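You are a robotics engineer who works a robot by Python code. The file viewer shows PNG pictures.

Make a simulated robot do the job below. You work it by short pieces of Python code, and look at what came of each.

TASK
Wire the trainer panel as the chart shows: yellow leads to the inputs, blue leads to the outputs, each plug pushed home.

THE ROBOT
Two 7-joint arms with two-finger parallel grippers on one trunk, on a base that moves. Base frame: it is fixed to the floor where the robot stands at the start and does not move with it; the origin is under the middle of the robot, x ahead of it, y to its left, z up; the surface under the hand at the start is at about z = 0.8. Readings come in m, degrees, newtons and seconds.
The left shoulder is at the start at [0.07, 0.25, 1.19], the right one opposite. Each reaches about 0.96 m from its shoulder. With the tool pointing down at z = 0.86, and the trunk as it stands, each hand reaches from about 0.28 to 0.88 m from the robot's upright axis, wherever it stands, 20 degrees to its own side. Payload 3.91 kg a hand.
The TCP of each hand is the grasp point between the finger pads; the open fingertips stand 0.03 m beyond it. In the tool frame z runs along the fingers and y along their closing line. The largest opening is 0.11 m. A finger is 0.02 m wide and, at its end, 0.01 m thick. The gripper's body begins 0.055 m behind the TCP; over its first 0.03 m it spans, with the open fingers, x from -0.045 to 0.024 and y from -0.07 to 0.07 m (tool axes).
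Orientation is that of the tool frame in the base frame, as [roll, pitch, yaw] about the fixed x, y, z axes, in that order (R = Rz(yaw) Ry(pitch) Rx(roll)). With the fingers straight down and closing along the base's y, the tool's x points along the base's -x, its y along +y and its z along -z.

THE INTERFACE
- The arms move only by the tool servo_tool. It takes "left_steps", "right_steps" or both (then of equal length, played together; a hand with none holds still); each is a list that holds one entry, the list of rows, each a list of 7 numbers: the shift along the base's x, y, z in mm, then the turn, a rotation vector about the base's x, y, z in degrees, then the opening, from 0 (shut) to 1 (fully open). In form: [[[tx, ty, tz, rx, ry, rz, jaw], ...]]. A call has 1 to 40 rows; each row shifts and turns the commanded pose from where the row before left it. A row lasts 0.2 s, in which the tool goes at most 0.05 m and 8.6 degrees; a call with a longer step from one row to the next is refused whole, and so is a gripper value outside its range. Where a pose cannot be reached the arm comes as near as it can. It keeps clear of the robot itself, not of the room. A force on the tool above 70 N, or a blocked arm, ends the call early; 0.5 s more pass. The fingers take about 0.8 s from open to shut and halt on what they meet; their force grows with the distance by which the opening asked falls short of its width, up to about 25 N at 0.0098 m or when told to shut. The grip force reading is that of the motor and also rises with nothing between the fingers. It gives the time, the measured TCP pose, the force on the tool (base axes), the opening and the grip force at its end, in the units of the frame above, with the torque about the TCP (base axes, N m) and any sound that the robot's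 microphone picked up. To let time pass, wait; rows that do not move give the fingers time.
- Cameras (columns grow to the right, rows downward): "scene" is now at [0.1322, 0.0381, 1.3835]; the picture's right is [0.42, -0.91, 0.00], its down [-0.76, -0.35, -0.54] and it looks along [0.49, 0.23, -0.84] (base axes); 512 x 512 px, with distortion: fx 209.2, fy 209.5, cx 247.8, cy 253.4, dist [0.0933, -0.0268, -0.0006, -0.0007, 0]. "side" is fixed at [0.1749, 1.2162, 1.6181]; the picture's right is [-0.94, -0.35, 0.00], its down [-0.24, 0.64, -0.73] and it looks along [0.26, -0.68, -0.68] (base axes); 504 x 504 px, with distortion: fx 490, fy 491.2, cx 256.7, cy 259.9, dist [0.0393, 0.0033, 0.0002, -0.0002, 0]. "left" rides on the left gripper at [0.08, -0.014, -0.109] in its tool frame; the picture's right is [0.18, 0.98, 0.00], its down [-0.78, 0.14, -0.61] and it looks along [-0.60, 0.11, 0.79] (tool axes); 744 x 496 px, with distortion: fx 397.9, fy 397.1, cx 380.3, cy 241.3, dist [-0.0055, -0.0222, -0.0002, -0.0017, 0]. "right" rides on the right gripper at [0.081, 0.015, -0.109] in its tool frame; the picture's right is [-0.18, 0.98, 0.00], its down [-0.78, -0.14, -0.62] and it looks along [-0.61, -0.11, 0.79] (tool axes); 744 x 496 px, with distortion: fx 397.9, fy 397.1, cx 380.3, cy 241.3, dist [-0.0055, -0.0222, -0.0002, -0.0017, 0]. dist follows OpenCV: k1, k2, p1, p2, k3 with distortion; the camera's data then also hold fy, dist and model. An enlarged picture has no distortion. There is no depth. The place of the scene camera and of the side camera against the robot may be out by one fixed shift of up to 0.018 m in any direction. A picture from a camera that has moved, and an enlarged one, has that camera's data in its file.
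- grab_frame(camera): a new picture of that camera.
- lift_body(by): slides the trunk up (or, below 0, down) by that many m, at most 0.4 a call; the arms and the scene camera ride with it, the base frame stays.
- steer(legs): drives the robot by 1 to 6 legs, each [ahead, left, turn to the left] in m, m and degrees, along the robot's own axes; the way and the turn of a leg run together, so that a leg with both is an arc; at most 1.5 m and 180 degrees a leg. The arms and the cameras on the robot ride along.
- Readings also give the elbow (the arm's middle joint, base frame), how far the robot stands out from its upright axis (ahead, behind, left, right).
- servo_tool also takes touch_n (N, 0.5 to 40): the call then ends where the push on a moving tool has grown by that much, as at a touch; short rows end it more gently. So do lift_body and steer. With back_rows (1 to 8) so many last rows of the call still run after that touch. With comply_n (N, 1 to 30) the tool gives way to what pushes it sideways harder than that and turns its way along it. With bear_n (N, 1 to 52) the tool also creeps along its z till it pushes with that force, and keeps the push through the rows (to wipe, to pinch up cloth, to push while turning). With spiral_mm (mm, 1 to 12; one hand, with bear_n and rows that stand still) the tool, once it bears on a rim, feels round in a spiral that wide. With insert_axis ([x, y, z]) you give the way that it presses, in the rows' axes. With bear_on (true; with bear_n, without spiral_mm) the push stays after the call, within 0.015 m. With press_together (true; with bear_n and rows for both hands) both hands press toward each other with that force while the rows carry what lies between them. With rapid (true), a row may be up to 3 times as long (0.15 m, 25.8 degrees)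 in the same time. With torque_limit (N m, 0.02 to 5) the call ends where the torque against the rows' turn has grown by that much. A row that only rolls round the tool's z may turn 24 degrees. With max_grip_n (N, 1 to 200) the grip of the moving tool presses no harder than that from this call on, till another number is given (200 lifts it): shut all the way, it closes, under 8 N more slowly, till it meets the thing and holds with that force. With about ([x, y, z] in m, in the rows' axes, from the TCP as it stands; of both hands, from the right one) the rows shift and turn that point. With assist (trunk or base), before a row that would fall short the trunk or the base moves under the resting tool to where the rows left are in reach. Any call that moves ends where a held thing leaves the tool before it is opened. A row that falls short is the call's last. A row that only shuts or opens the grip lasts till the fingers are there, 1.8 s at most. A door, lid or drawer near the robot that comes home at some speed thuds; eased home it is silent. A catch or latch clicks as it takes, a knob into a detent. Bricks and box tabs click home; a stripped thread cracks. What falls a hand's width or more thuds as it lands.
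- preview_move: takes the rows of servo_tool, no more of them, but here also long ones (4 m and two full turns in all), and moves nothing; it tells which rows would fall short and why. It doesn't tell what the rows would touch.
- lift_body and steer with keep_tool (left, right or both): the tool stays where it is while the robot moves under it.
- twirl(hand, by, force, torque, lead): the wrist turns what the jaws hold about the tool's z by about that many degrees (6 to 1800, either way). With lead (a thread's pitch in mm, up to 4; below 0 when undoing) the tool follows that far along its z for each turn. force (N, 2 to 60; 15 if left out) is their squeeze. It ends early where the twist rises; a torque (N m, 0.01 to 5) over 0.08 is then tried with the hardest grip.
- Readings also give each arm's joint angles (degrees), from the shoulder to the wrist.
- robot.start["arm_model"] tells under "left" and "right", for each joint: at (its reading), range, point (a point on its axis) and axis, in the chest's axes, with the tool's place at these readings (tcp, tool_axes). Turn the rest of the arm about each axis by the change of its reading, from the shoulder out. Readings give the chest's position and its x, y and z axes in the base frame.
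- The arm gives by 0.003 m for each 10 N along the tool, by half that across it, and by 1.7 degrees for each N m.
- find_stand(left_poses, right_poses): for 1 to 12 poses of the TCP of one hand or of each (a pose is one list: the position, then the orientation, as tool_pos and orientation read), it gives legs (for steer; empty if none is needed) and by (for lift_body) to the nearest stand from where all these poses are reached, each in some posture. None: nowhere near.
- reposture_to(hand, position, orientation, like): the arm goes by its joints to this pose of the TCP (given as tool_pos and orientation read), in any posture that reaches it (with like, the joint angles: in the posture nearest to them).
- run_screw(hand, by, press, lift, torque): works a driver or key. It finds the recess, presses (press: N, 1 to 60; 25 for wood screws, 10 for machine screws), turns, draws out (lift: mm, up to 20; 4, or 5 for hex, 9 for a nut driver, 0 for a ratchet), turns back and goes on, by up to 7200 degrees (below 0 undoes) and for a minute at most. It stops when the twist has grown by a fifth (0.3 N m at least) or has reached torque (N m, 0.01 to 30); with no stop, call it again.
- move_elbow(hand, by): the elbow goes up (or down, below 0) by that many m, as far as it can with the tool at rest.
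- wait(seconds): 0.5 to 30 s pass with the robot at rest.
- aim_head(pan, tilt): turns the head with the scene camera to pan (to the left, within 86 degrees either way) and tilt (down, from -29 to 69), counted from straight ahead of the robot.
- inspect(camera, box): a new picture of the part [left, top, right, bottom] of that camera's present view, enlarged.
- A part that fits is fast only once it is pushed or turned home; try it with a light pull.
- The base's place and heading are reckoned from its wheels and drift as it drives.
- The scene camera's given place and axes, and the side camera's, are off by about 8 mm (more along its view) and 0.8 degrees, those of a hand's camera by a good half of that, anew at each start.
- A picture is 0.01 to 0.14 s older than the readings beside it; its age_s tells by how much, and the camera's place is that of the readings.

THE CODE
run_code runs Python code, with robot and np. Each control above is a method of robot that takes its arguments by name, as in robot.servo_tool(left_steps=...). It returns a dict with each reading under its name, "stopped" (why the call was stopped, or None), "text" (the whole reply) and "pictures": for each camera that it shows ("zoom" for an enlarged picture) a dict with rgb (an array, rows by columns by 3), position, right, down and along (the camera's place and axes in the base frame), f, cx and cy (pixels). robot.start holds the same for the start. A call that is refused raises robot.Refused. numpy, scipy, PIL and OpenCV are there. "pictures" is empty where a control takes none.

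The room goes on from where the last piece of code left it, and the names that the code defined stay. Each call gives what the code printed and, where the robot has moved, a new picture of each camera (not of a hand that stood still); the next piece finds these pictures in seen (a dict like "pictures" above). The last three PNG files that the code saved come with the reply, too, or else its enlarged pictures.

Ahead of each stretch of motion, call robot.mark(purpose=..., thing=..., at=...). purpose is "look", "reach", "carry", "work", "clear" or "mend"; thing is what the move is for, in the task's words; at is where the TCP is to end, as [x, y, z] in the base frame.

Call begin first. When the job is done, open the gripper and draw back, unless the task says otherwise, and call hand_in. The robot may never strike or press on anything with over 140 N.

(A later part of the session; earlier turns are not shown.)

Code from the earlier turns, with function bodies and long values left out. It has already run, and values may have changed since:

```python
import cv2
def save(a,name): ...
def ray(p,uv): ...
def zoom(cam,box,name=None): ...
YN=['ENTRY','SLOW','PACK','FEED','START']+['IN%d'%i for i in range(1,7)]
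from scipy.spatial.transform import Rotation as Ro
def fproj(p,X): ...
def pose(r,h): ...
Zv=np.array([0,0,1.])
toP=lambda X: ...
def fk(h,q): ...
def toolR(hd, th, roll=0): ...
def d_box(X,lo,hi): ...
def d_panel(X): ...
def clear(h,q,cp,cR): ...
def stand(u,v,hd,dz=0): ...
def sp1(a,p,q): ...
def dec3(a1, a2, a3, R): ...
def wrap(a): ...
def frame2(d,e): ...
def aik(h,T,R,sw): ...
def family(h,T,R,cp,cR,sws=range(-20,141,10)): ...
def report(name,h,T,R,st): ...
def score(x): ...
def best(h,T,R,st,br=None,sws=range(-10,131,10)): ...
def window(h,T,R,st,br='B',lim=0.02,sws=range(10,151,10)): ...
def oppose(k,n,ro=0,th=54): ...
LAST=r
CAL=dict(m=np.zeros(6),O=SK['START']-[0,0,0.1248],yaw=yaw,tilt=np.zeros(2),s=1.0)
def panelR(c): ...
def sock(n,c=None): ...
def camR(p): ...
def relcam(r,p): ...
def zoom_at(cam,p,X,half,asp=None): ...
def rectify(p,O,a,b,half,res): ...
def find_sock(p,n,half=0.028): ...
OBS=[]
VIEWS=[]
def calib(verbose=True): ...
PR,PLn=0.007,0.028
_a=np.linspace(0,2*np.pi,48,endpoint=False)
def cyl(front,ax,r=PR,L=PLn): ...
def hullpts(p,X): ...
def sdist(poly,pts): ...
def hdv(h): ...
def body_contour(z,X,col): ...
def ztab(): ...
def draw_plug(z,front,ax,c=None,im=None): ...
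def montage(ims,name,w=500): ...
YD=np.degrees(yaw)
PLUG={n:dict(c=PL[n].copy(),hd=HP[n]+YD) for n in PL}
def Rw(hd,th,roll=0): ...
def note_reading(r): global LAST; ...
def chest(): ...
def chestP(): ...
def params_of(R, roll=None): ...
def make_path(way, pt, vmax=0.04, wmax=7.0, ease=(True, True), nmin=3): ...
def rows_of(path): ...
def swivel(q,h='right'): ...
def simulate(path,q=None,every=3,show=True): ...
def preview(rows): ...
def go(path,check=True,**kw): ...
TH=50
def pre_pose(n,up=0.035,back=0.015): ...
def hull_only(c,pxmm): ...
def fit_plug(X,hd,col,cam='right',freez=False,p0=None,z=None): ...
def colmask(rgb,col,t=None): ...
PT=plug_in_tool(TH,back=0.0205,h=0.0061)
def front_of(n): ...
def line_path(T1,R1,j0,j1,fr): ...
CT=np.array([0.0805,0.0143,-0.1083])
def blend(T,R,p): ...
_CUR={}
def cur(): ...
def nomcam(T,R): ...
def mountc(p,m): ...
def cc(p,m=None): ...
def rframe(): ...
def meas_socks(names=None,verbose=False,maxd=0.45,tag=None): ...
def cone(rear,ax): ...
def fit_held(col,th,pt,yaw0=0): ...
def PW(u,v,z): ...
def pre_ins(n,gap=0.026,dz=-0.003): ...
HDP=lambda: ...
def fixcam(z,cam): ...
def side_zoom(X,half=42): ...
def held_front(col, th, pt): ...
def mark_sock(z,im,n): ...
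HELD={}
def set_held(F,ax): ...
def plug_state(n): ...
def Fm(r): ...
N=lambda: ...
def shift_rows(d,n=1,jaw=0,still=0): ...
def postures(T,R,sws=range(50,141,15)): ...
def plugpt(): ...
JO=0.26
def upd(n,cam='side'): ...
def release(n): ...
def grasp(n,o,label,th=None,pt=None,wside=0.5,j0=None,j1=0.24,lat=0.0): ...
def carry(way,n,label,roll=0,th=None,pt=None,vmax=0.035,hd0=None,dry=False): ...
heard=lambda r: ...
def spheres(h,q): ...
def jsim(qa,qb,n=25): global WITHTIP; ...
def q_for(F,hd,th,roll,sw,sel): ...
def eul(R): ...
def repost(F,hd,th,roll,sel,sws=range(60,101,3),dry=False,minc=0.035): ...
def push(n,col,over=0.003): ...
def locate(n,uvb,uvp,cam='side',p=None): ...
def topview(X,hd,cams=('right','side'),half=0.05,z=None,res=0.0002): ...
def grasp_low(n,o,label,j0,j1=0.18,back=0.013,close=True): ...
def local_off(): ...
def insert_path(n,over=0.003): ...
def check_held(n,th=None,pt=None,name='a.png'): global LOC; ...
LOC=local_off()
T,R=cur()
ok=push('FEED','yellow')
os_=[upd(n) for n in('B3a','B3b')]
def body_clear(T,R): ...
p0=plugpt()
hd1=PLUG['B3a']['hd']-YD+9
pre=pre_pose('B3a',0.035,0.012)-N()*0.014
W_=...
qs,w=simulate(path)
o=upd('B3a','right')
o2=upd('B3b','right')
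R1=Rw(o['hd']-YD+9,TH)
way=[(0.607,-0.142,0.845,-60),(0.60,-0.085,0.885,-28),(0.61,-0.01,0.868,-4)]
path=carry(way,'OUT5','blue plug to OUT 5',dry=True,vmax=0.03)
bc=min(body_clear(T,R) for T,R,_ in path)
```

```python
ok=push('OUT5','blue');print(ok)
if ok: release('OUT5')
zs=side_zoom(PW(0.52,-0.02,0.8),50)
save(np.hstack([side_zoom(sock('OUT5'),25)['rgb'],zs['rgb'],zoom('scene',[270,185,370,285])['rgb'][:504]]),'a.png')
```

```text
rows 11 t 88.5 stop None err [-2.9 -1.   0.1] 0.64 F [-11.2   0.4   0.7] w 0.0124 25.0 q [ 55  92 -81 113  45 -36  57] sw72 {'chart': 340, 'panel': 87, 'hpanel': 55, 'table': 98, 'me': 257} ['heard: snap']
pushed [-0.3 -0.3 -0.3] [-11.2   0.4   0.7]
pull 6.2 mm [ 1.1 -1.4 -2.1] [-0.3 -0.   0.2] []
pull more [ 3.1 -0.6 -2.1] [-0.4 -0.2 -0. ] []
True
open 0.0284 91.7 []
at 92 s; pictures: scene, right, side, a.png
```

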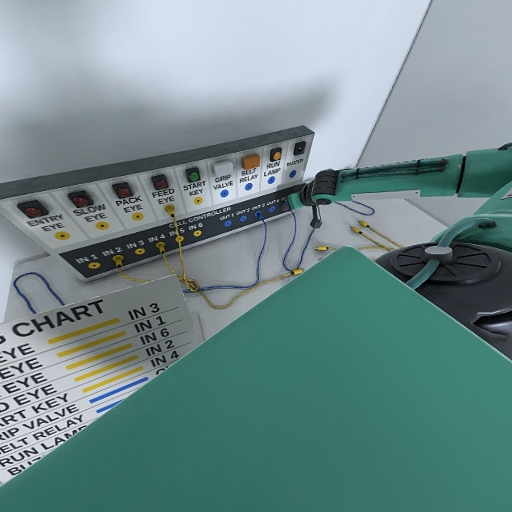

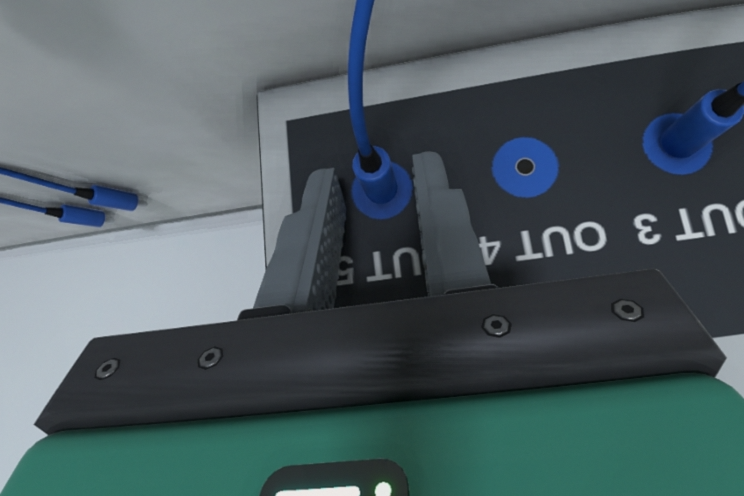

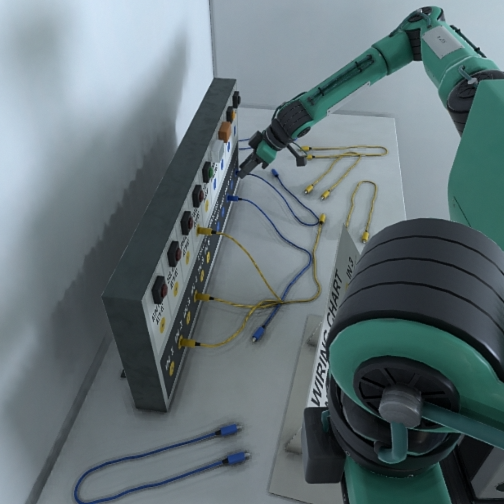

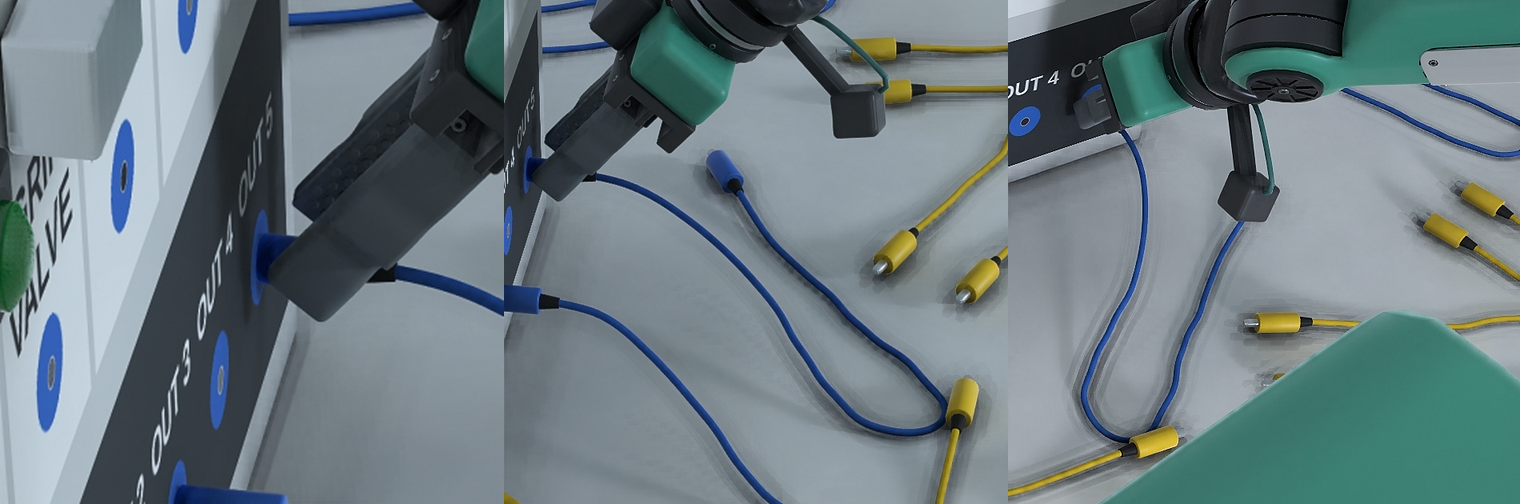

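```python
def retreat(roll=0,back=0.016,up=0.026): return plugpt()-N()*back+Rw(0,0,roll)@[-up,0,0]
def approach(n,way,label,roll0=0,pre=None,hd1=None,vmax=0.042,first=None,dry=False,jend=None,th1=None):
    hd1=PLUG[n]['hd']-YD if hd1 is None else hd1
    ref=way[-1][3] if way else 0;hd1=ref+wrap(hd1-ref)
    W_=[(plugpt(),0,TH,roll0,JO),(retreat(roll0),0,TH,roll0,JO) if first is None else first]+[(PW(*w[:3]),w[3],w[5] if len(w)>5 else TH,w[4] if len(w)>4 else 0,JO) for w in way]+[(pre_pose(n,0.033,0.014) if pre is None else pre,hd1,TH if th1 is None else th1,0,JO if jend is None else jend)]
    path=make_path(W_,PT,vmax=vmax);qs,w=simulate(path,show=dry);print(w,len(path))
    if dry: return path
    assert w['err']<3 and w['panel']>20 and w['chart']>35 and w['hpanel']>10 and w['me']>20
    robot.mark(purpose='reach',thing=label,at=list(path[-1][0]))
    return go(path)
locate('B3b',(724-504,170),(713-504,152),p=zs);o=upd('B3b');PLUG['B3b']=dict(c=o['c'],hd=o['hd'])
approach('B3b',[(0.585,-0.055,0.885,-28)],'second plug of the blue lead for RUN LAMP - OUT 5')
o=upd('B3b','right');save(o['im'],'a.png')
```

```text
B3b side [ 0.5468 -0.093   0.8069] -61.3 med 0.24 moved [-0.7  1.1  0. ] 3.3
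{'chart': 336, 'panel': 86, 'hpanel': 53, 'table': 75, 'me': 256, 'err': 0} 13
rows 12 t 94.7 stop None err [-1.4  1.1  0.6] 0.09 F [0.2 0.1 0.4] w 0.0284 0.1 q [ 53  91 -83 118  35 -77 116] sw71 {'chart': 337, 'panel': 112, 'hpanel': 88, 'table': 76, 'me': 257} []
B3b right [ 0.5482 -0.0934  0.8069] -62.5 med 0.06 moved [ 1.4 -0.4  0. ] -1.2
at 95 s; pictures: scene, right, side, a.png
```

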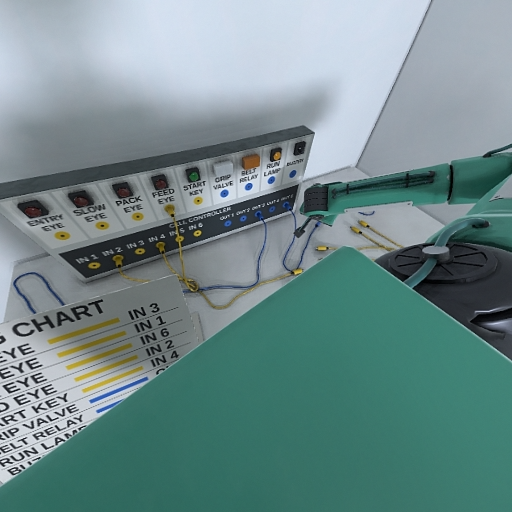

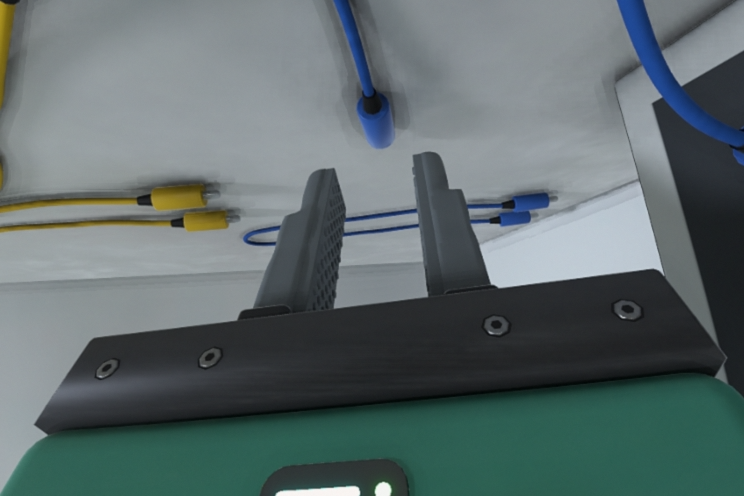

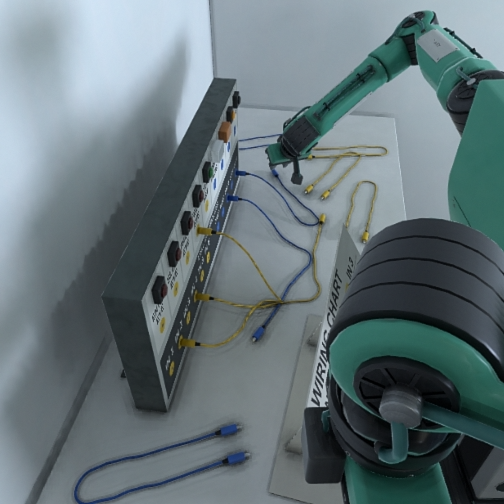

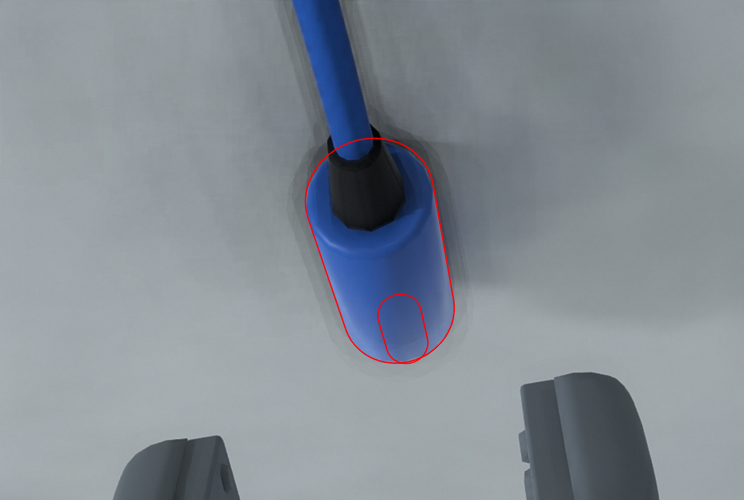

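```python
def grasp(n,o,label,th=None,pt=None,wside=0.4,j0=None,j1=0.24,lat=0.0):
    th=TH if th is None else th;pt=PT if pt is None else pt
    ax=hdv(o['hd']);d=PLUG[n]['c']-o['c'];da=d@ax
    c=o['c']+ax*(da*wside if abs(da)<0.004 else 0);PLUG[n]=dict(c=c,hd=o['hd'])
    R1=Rw(o['hd']-YD,th);T1=front_of(n)-R1@pt+R1[:,1]*lat-Zv*0.0004
    path=line_path(T1,R1,JO if j0 is None else j0,j1,[0.2,0.52,0.8,0.95,1.0,1.0])
    path.append((T1,R1,0.0))
    robot.mark(purpose='reach',thing=label,at=list(T1))
    r=go(path);T,R=cur();print('in tool',(R.T@(front_of(n)-T)-pt)*1000)
    assert 0.0112<r['right_gripper_width']<0.0140, 'grip width'
    u,sc,z,F,a=held_front(n[0].lower(),th,pt);print('front up %.2f score %.0f'%(u*1000,sc))
    HELD.update(ref=z['rgb'],u=u);return r
grasp('B3b',o,'second plug of the blue lead for RUN LAMP - OUT 5')
way=[(0.552,-0.095,0.86,-58),(0.575,-0.01,0.95,-26),(0.608,0.068,0.98,-4)]
carry(way,'LAMP','blue plug to RUN LAMP')
check_held('LAMP')
```

```text
rows 7 t 96.5 stop None err [-0.1 -1.2 -0.1] 0.34 F [-0.4  0.2 -0.3] w 0.0125 25.4 q [ 51  88 -84 113  33 -74 118] sw69 {'chart': 334, 'panel': 110, 'hpanel': 78, 'table': 42, 'me': 256} []
in tool [ 0.3253  0.7749 -0.9577]
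front up 0.85 score 47
{'chart': 330, 'panel': 105, 'hpanel': 55, 'table': 41, 'me': 255, 'err': 0} 14
rows 13 t 99.7 stop None err [ 0.1  1.7 -0.1] 0.41 F [-0.3 -0.8 -1.1] w 0.0124 25.2 q [ 62  94 -69 128  54 -57  57] sw84 {'chart': 331, 'panel': 127, 'hpanel': 59, 'table': 218, 'me': 257} []
sockets [('BELT', [0.6, 1.1]), ('BUZZER', [1.6, 0.9])]
local [-0.    0.79  0.77]
front up 0.75 (at grasp 0.85) score 124
plug (array([-26.0158,   1.4666,  -2.5213]), array([ 1.    , -0.0057, -0.0009]))
at 100 s; pictures: scene, right, side, a.png
```

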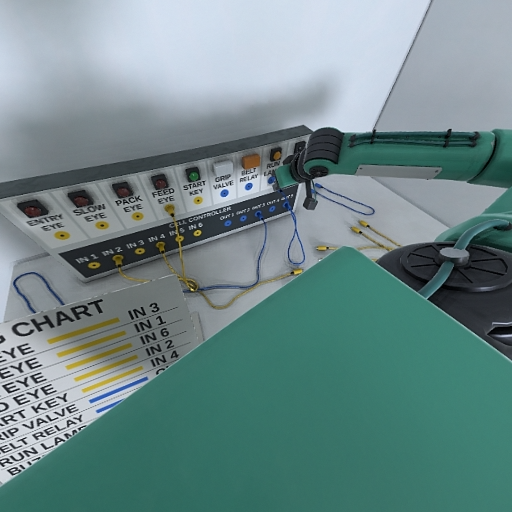

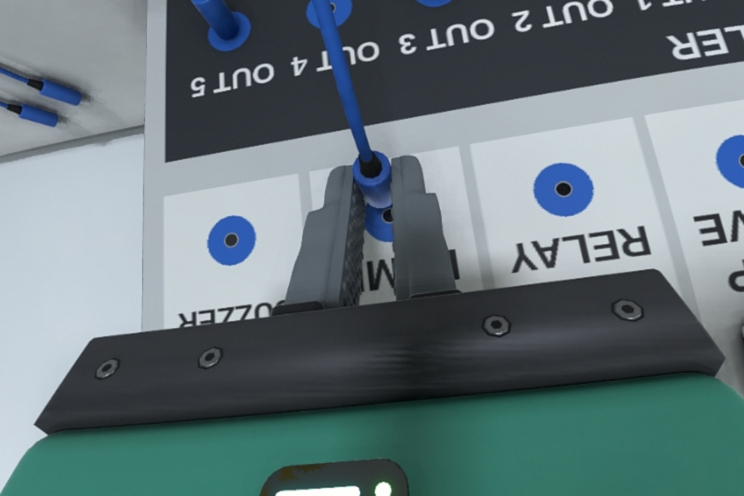

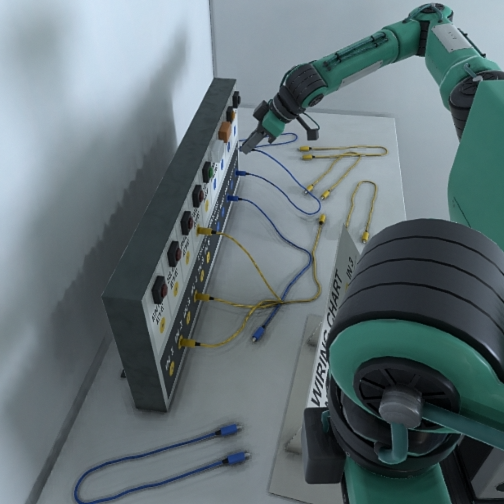

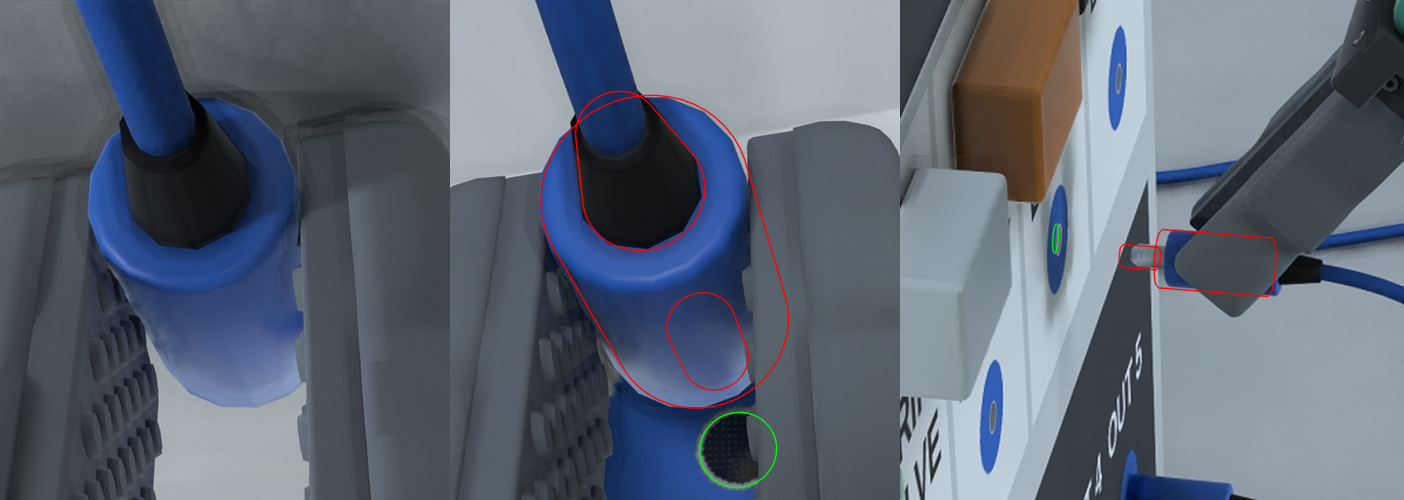

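```python
def adj(ax_mm):
    T,R=cur();a=R@HELD['ax'];up=-(R@toolR(0,TH).T)[:,2]*-1
    set_held(T+R@HELD['pt']+a*ax_mm/1000-up*ax_mm*0.27/1000,a)
adj(-1.5)
ok=push('LAMP','blue');print(ok)
if ok: release('LAMP')
save(side_zoom(sock('LAMP'),25)['rgb'],'a.png')
print([(n,toP(PLUG[n]['c'])) for n in('B4a','B4b')])
if ok:
    path=approach('B4a',[(0.60,-0.03,1.0,6),(0.655,-0.165,0.915,20)],'',dry=True)
```

```text
rows 12 t 103.0 stop None err [-4.3 -2.   0.7] 0.54 F [-9.6  2.8 -0.2] w 0.0125 24.9 q [ 62  91 -68 124  56 -58  53] sw86 {'chart': 337, 'panel': 102, 'hpanel': 32, 'table': 221, 'me': 257} ['heard: snap']
pushed [-1.8 -0.2  1.3] [-9.6  2.8 -0.2]
pull 5.6 mm [3.1 1.6 0. ] [-1.7 -0.5  1.4] []
True
open 0.0286 105.5 []
[('B4a', array([ 0.7271, -0.1963,  0.8069])), ('B4b', array([ 0.7486, -0.2431,  0.8069]))]
0 [0.614 0.08  1.008] [ 62  91 -68 124  55 -57  54] sw86 e0.000 {'chart': 336, 'panel': 101, 'hpanel': 31, 'table': 219, 'me': 257}
3 [0.582 0.029 1.03 ] [ 62 101 -68 125  65 -50  42] sw83 e0.000 {'chart': 350, 'panel': 140, 'hpanel': 64, 'table': 241, 'me': 254}
6 [ 0.572 -0.089  1.004] [ 60 109 -75 110  94 -34   1] sw74 e0.000 {'chart': 358, 'panel': 156, 'hpanel': 88, 'table': 215, 'me': 248}
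9 [ 0.625 -0.176  0.939] [ 66  98 -85  84 123 -37 -42] sw73 e0.000 {'chart': 345, 'panel': 167, 'hpanel': 108, 'table': 150, 'me': 256}
12 [ 0.691 -0.208  0.87 ] [ 65  83 -90  59 139 -41 -64] sw69 e0.000 {'chart': 325, 'panel': 167, 'hpanel': 117, 'table': 81, 'me': 253}
13 [ 0.698 -0.21   0.863] [ 64  81 -90  56 141 -42 -66] sw69 e0.000 {'chart': 322, 'panel': 167, 'hpanel': 118, 'table': 75, 'me': 252}
{'chart': 322, 'panel': 101, 'hpanel': 31, 'table': 75, 'me': 248, 'err': 0} 14
at 106 s; pictures: scene, right, side, a.png
```

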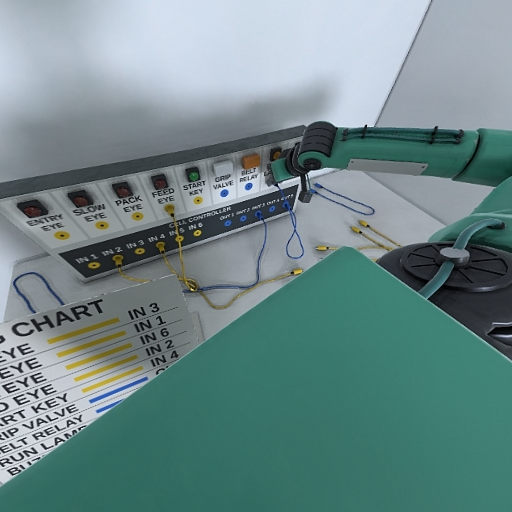

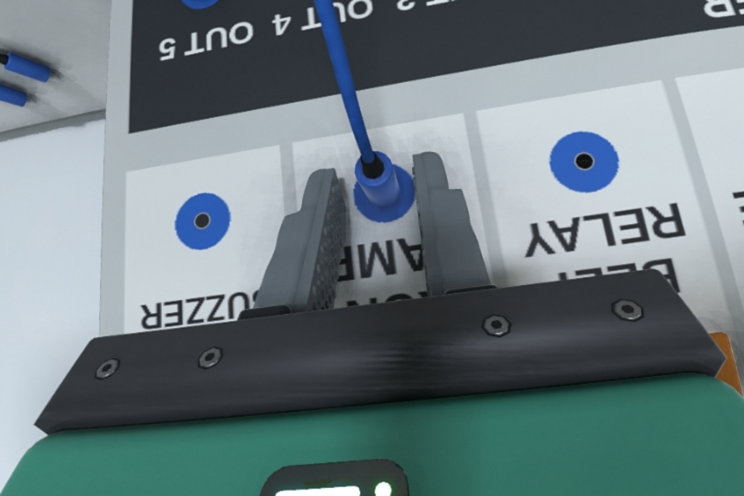

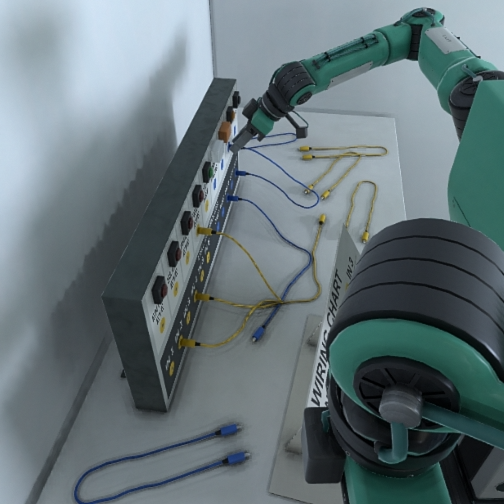

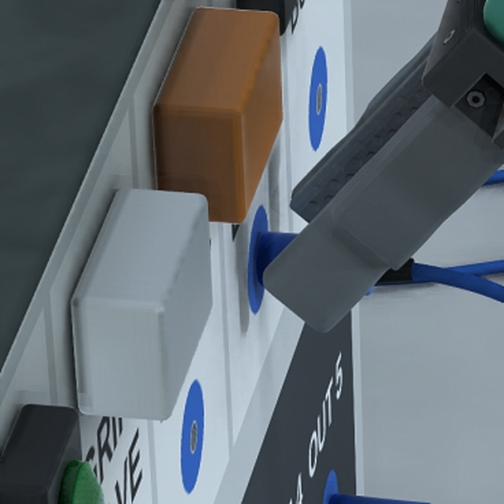

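```python
approach('B4a',[(0.60,-0.03,1.0,6),(0.655,-0.165,0.915,20)],'first plug of the blue lead for BUZZER - OUT 2')
o=upd('B4a','right');o2=upd('B4b','right');PLUG['B4b']=dict(c=o2['c'],hd=o2['hd']);save(o['im'],'a.png')
if o['med']<0.2 and np.linalg.norm(o['c']-PLUG['B4a']['c'])<0.008:
    grasp('B4a',o,'first plug of the blue lead for BUZZER - OUT 2')
    way=[(0.715,-0.195,0.86,23),(0.63,-0.125,0.945,13),(0.604,-0.025,0.98,3)]
    carry(way,'BUZZER','blue plug to BUZZER')
    check_held('BUZZER',name='b.png')
```

```text
{'chart': 322, 'panel': 101, 'hpanel': 31, 'table': 75, 'me': 248, 'err': 0} 14
rows 13 t 108.7 stop None err [-0.9  0.5 -3.1] 0.36 F [-0.1  0.2 -0.2] w 0.0286 0.1 q [ 63  81 -89  56 141 -42 -66] sw68 {'chart': 323, 'panel': 169, 'hpanel': 120, 'table': 72, 'me': 252} []
B4a right [ 0.7231 -0.1966  0.8069] 24.4 med 0.06 moved [-4.  -0.3  0. ] -0.1
B4b right [ 0.7444 -0.2435  0.8069] 24.2 med 0.06 moved [-4.3 -0.4  0. ] -0.8
rows 7 t 110.3 stop None err [ 0.3 -0.5  2.5] 0.28 F [0.7 1.1 0. ] w 0.0125 25.4 q [ 60  78 -88  53 145 -40 -70] sw67 {'chart': 318, 'panel': 159, 'hpanel': 114, 'table': 43, 'me': 249} []
in tool [1.3905 0.711  1.6746]
front up 4.55 score 93
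{'chart': 318, 'panel': 122, 'hpanel': 55, 'table': 43, 'me': 249, 'err': 0} 14
rows 13 t 113.4 stop None err [-1.3  1.5  1.1] 0.38 F [ 0.4 -0.3  0.2] w 0.0124 24.5 q [ 65 102 -74 121  64 -46  42] sw80 {'chart': 350, 'panel': 126, 'hpanel': 59, 'table': 216, 'me': 254} []
sockets []
front up -1.15 (at grasp 4.55) score 163
plug (array([-26.9209,   1.933 ,  -3.0216]), array([1.    , 0.0033, 0.0029]))
at 114 s; pictures: scene, right, side, a.png, b.png
```

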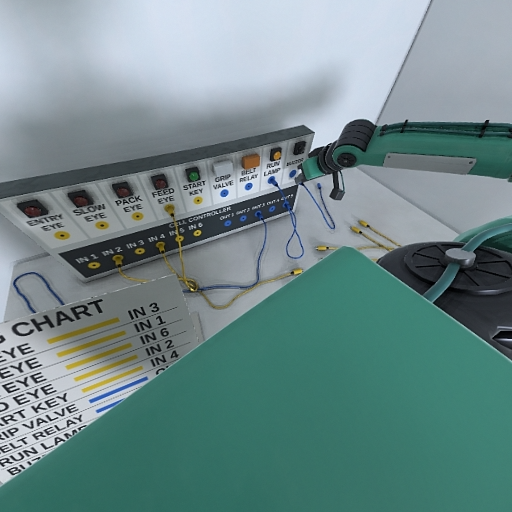

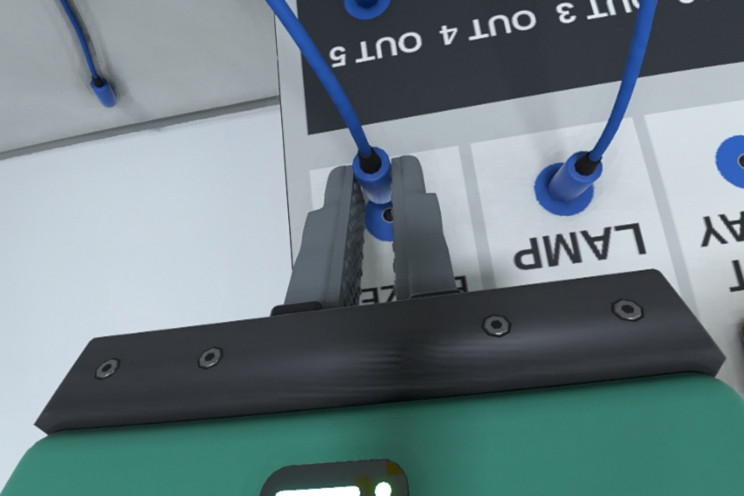

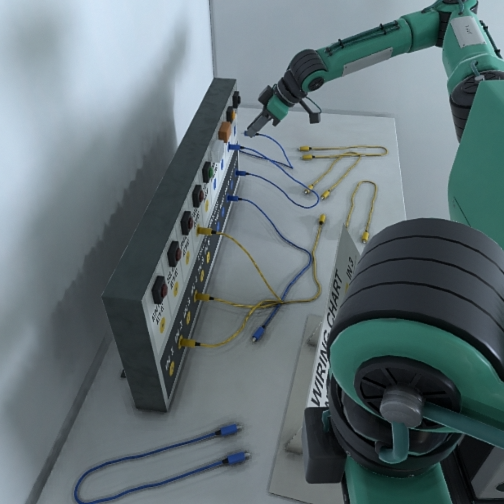

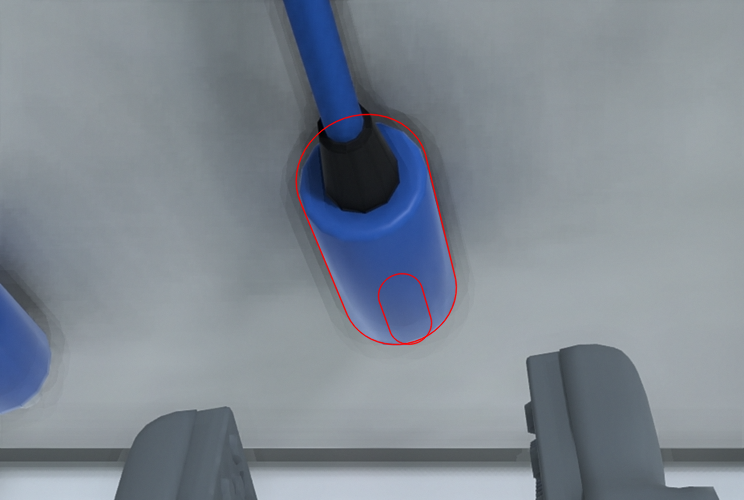

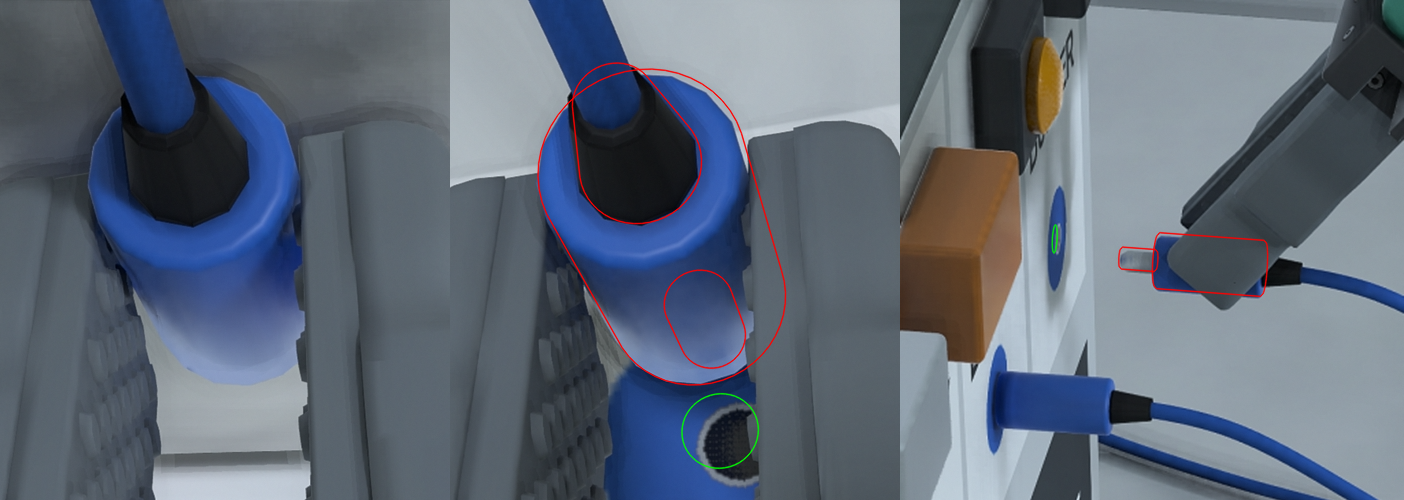

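```python
def hole_off(n,z):
    # centre of the socket's metal ring, from the arc seen between plug and finger
    Rp=panelR(CAL);im,g=rectify(z,sock(n),Rp[:,1],Rp[:,2],0.009,0.00005)
    m=cv2.GaussianBlur(colmask(im,'y' if n in YN else 'b').astype(np.float32),(0,0),1.5)
    gr=cv2.GaussianBlur(im.astype(np.float32).mean(-1),(0,0),1.5)
    T,R=cur();w=LAST['right_gripper_width'];X=sock(n)+g.reshape(-1,2)@np.array([Rp[:,1],Rp[:,2]]);q=fproj(z,X)
    occ=np.zeros(len(q),bool)
    for s in(1,-1):
        fb=np.array([[x,s*y,zz] for x in(-.011,.011) for y in(w/2-0.0006,w/2+.01) for zz in(-.03,.031)])@R.T+T;occ|=sdist(hullpts(z,fb),q)<2
    occ|=sdist(hullpts(z,cyl(T+R@HELD['pt'],R@HELD['ax'])),q)<2
    vis=(~occ).reshape(g.shape[:2]).astype(np.float32)
    t=np.arange(-90,91)*0.00005;rr=np.hypot(*np.meshgrid(t,t))
    ko=((rr>0.0038)&(rr<0.0044)).astype(np.float32);ki=((rr>0.0029)&(rr<0.0035)).astype(np.float32)
    fl=lambda a,k:cv2.filter2D(a,-1,k/k.sum(),borderType=cv2.BORDER_CONSTANT)
    sc=(fl(m*vis,ko)/(fl(vis,ko)+0.05)-fl(m*vis,ki)/(fl(vis,ki)+0.05))*(np.abs(g).max(-1)<0.004)
    i=np.unravel_index(np.argmax(sc),sc.shape);return np.r_[0,g[i]],sc[i],fl(vis,ko)[i]
def check_held(n,th=None,pt=None,name='a.png'):
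    global LOC
    th=TH if th is None else th;pt=PT if pt is None else pt
    new=meas_socks(tag='pre'+n);LOC=np.zeros(3)
    if new: calib(False);LOC=local_off();print('local',(LOC*1000).round(2))
    u,sc,z,F,ax=held_front('x',th,pt);print('front up %.2f (at grasp %.2f) score %.0f'%(u*1000,HELD['u']*1000,sc))
    set_held(F,ax);print('plug',plug_state(n))
    h,s_,v_=hole_off(n,z);print('hole',(h*1000).round(2),round(s_,2),round(v_,2))
    if s_>0.65 and v_>0.3 and (not new or np.linalg.norm(h-LOC)<0.0015): LOC=h if not new else (h+LOC)/2
    a=draw_plug(z,F,ax);cv2.polylines(a,[(hullpts(z,cone(F-ax*PLn,ax))*16).astype(np.int32)],True,(255,0,0),1,cv2.LINE_AA,4)
    Rp=panelR(CAL);c=sock(n)+Rp@LOC+0.0035*(np.outer(np.cos(_a),Rp[:,1])+np.outer(np.sin(_a),Rp[:,2]));cv2.polylines(a,[(fproj(z,c)*16).astype(np.int32)],True,(0,255,0),1,cv2.LINE_AA,4)
    s=side_zoom(F,25);b=mark_sock(s,draw_plug(s,F,ax),n)
    save(np.hstack([HELD['ref'][:,150:600],a[:,150:600],b[:500]]),name)
check_held('BUZZER',name='b.png')
u,sc,z,F,ax=held_front('x',TH,PT);v=ray(z,(438,445.5))[0];X=sock('BUZZER');man=(z['position']+v*((X-z['position'])@N())/(v@N())-X)@panelR(CAL);print('manual',man*1000,LOC*1000)
if np.linalg.norm(man-LOC)>0.0006: LOC=man
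ok=push('BUZZER','blue');print(ok)
if ok: release('BUZZER')
zs=side_zoom(PW(0.6,-0.15,0.8),50)
save(np.hstack([side_zoom(sock('BUZZER'),25)['rgb'],zs['rgb'],zoom('scene',[280,165,380,265])['rgb'][:504]]),'a.png')
```

```text
sockets []
front up -1.15 (at grasp 4.55) score 166
plug (array([-26.9209,   1.933 ,  -3.0216]), array([1.    , 0.0033, 0.0029]))
hole [0.   1.35 1.55] 0.8 0.47
manual [0.     1.4887 1.6667] [0.   1.35 1.55]
rows 12 t 116.4 stop None err [-3.1 -1.6 -0.7] 0.62 F [-10.1   0.5   2.3] w 0.0124 24.6 q [ 65  98 -72 117  65 -49  40] sw83 {'chart': 347, 'panel': 103, 'hpanel': 32, 'table': 223, 'me': 256} ['heard: snap']
pushed [-0.6  0.2  0.5] [-10.1   0.5   2.3]
pull 5.8 mm [ 1.8 -0.4  0.3] [-0.5  0.3  0.5] []
True
open 0.0282 118.0 []
at 118 s; pictures: scene, right, side, b.png, a.png
```

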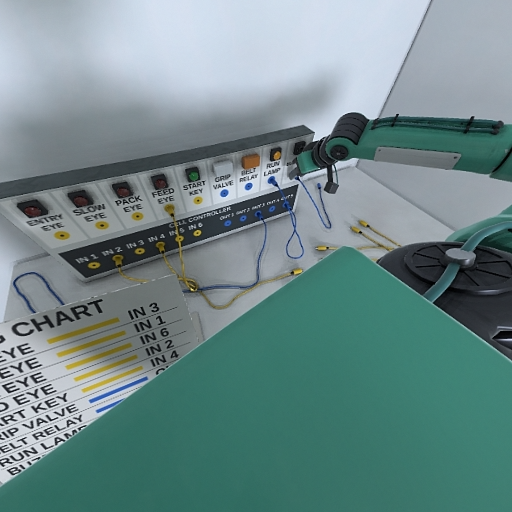

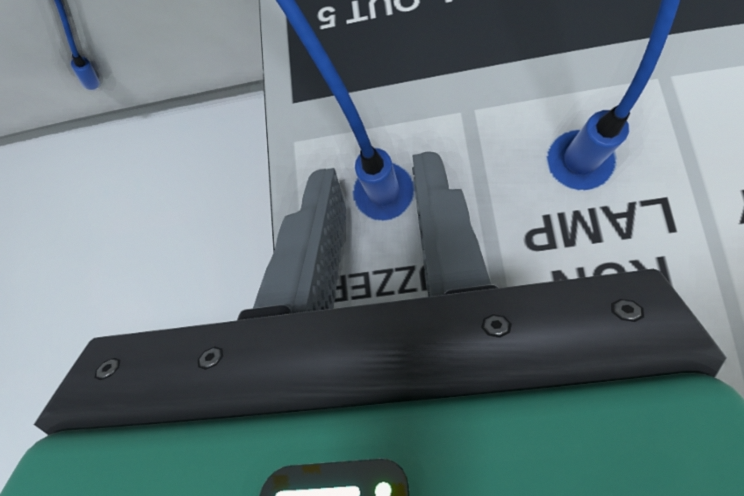

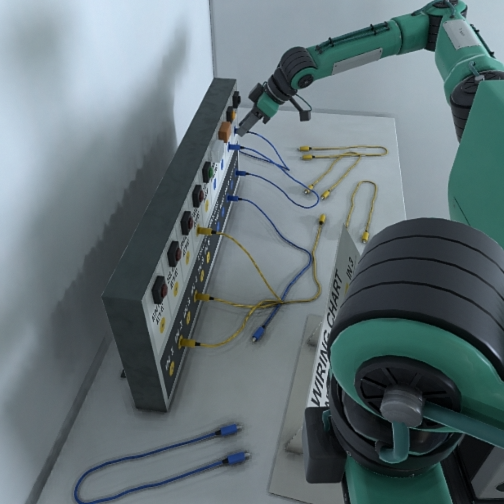

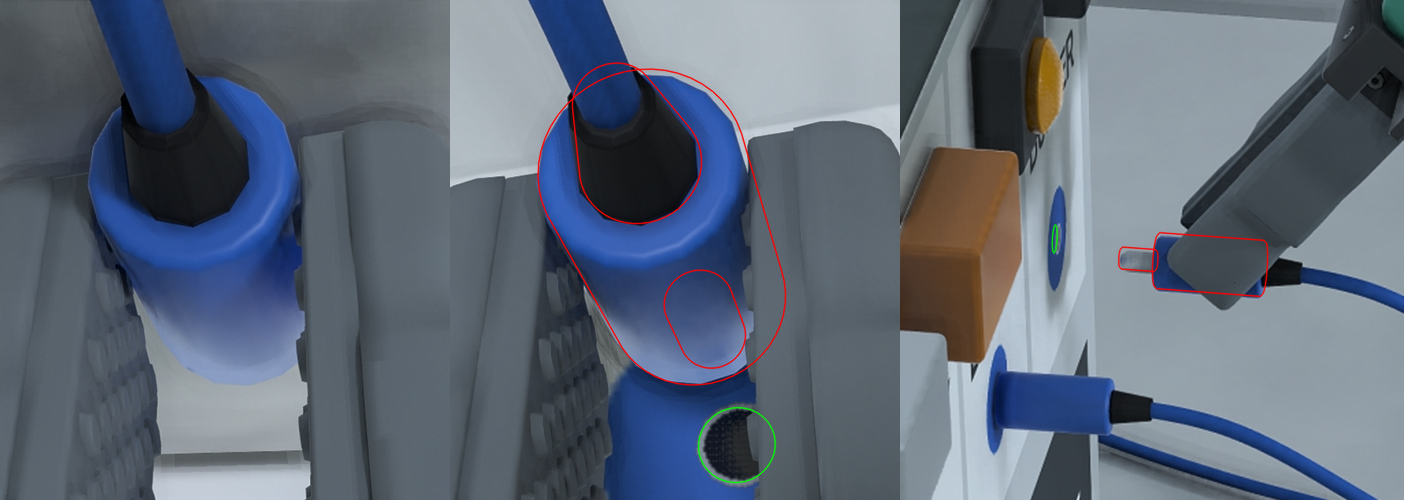

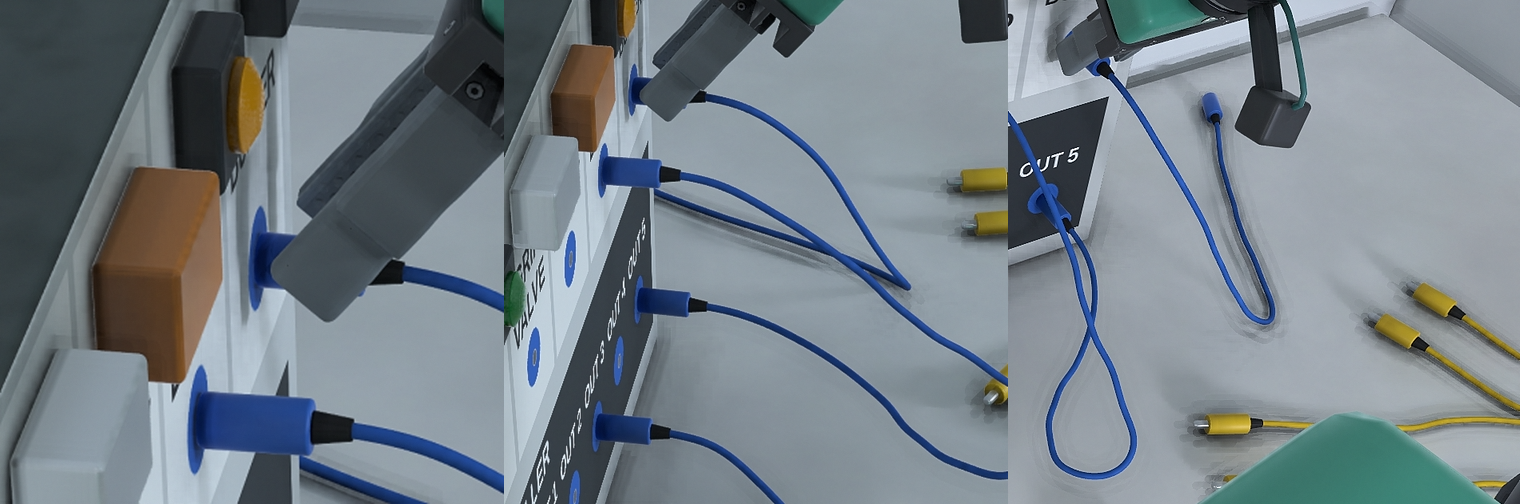

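```python
locate('B4b',(85,72),(93,86),p=cc(rframe()));o=upd('B4b','right');PLUG['B4b']=dict(c=o['c'],hd=o['hd']);save(o['im'],'b.png')
c=toP(o['c']);h=o['hd']-YD
assert o['med']<0.3
approach('B4b',[(0.615,-0.09,1.0,h*0.3),(c[0]-0.04,c[1]+0.015,0.91,h*0.85)],'second plug of the blue lead for BUZZER - OUT 2')
o=upd('B4b','right');o3=fit_plug(o['c'],o['hd'],'b',freez=True);print(toP(o3['c']));save(o['im'],'a.png')
```

```text
B4b right [ 0.7421 -0.2471  0.8069] -27.6 med 0.05 moved [ 1.4 -1.   0. ] -0.9
{'chart': 323, 'panel': 81, 'hpanel': 32, 'table': 75, 'me': 251, 'err': 0} 13
rows 12 t 121.0 stop None err [ 1.3  0.5 -2.6] 0.4 F [0.3 0.8 0.4] w 0.0282 0.0 q [ 57  81 -80  70  65 -34  44] sw74 {'chart': 323, 'panel': 84, 'hpanel': 91, 'table': 73, 'me': 252} []
B4b right [ 0.7404 -0.2452  0.8069] -28.1 med 0.07 moved [-1.7  1.9  0. ] -0.5
[ 0.7398 -0.2448  0.8072]
at 121 s; pictures: scene, right, side, b.png, a.png
```

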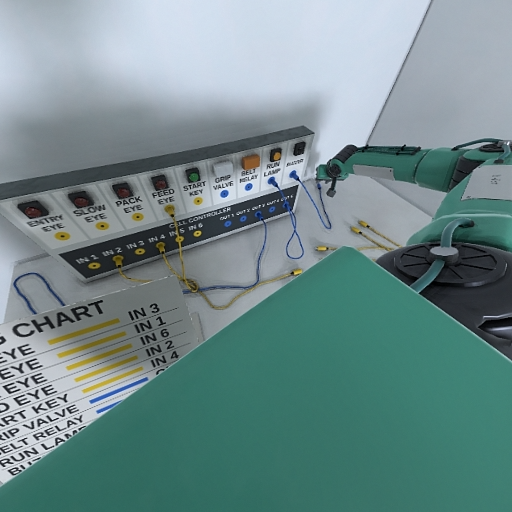

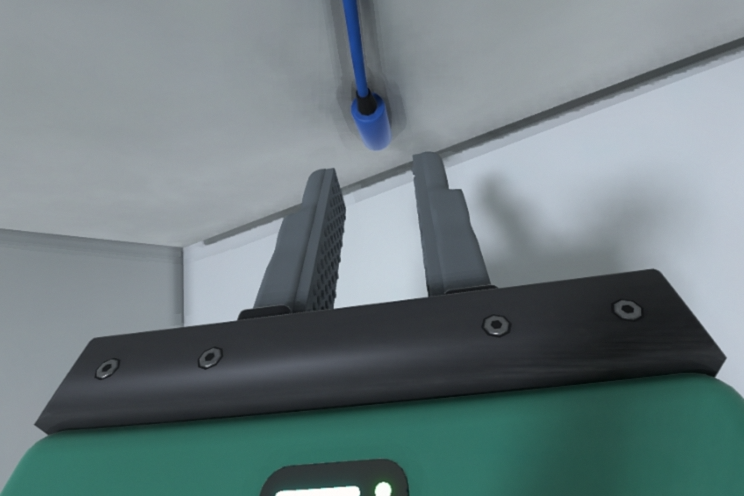

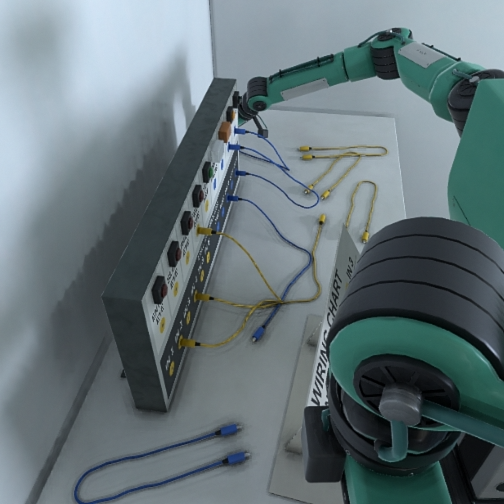

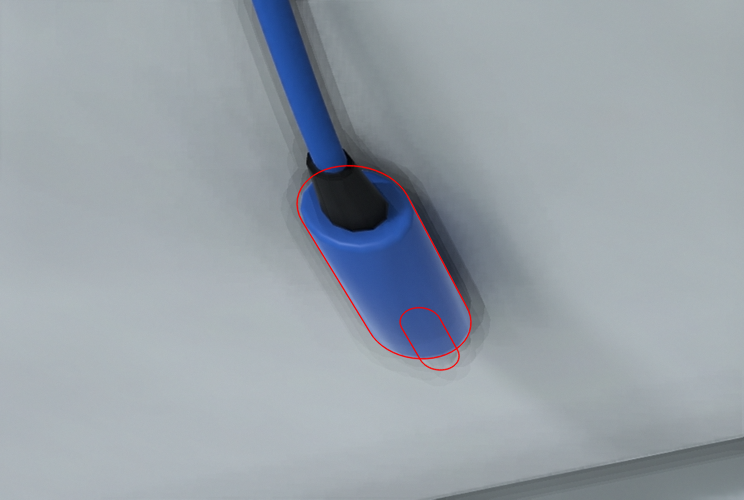

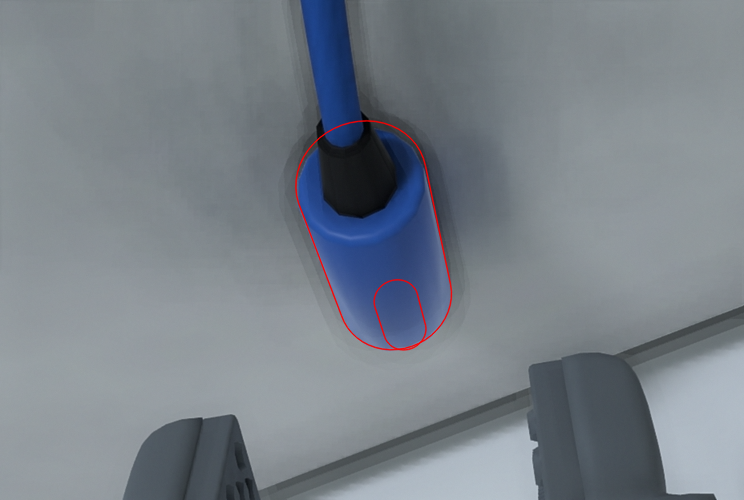

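```python
p=rframe();T,R=pose(LAST,'right');print((p['position']-R@CT-T)*1000)
t_old=T.copy()
r=note_reading(robot.wait(seconds=0.5));T,R=pose(LAST,'right');print((T-t_old)*1000,r['clock'])
p=rframe();print((p['position']-R@CT-T)*1000)
o=upd('B4b','right');save(o['im'][::4,::4],'a.png')
```

```text
[-0.0334 -0.042  -0.4663]
[0.2 0.2 0.2] 121.5
[-0.1334 -0.142  -0.5663]
B4b right [ 0.7403 -0.2452  0.8069] -28.1 med 0.07 moved [-1.8  1.9  0. ] -0.5
at 121 s; pictures: scene, side, a.png
```

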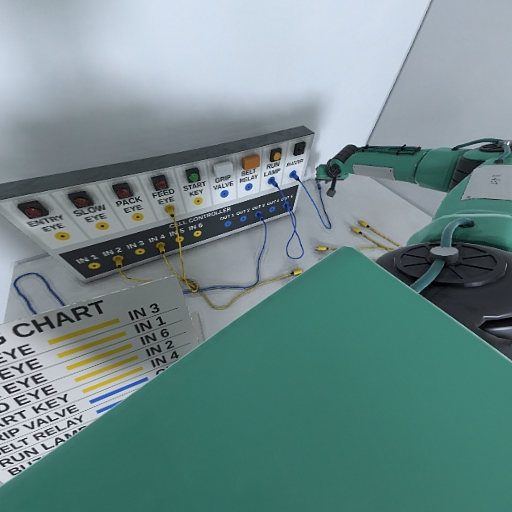

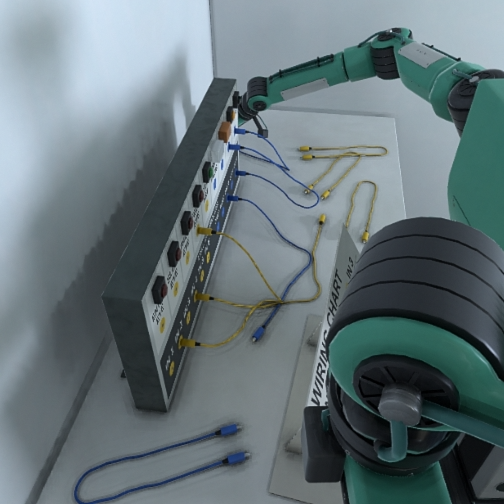

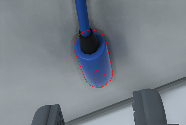

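```python
T,R=cur();_CUR['v']=(T-0.45*np.array([0.0013,0.0005,-0.0026]),R)
_go=go
def go(path,check=True,**kw):
    r=_go(path,check,**kw);T,R=cur()
    if not kw and r['stopped'] is None and np.linalg.norm(T-path[-1][0])<0.005:
        _CUR['v']=(T+0.45*(path[-1][0]-T),R)
    return r
o=upd('B4b','right')
grasp('B4b',o,'second plug of the blue lead for BUZZER - OUT 2')
way=[(0.725,-0.24,0.87,-25),(0.59,-0.13,0.99,-10),(0.545,0.03,1.01,0),(0.56,0.17,0.955,0),(0.60,0.184,0.875,0)]
carry(way,'OUT2','blue plug to OUT 2',vmax=0.04)
check_held('OUT2')
```

```text
B4b right [ 0.7419 -0.2466  0.8069] -28.3 med 0.08 moved [-0.2  0.5  0. ] -0.7
rows 7 t 123.7 stop None err [ 0.5  0.7 -0.2] 0.08 F [1.  0.2 0.4] w 0.0126 24.9 q [ 55  77 -80  64  65 -31  44] sw72 {'chart': 317, 'panel': 84, 'hpanel': 89, 'table': 41, 'me': 248} []
in tool [-0.1753 -0.4652 -0.5026]
front up 3.95 score 53
{'chart': 219, 'panel': 81, 'hpanel': 77, 'table': 41, 'me': 234, 'err': 0} 22
rows 21 t 128.7 stop None err [-0.1  1.   0.3] 0.37 F [-0.1 -0.7  0.1] w 0.0126 25.1 q [ 57  76 -82 128  28 -63  79] sw84 {'chart': 230, 'panel': 113, 'hpanel': 80, 'table': 94, 'me': 247} []
sockets [('OUT1', [-1.0, -0.4]), ('OUT4', [-1.1, -0.3])]
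local [ 0.   -0.89 -0.32]
front up 0.55 (at grasp 3.95) score 66
plug (array([-25.8775,   0.4607,  -2.2923]), array([ 1.    , -0.0051,  0.001 ]))
hole [ 0.   -1.1  -0.25] 0.85 0.4
at 129 s; pictures: scene, right, side, a.png
```

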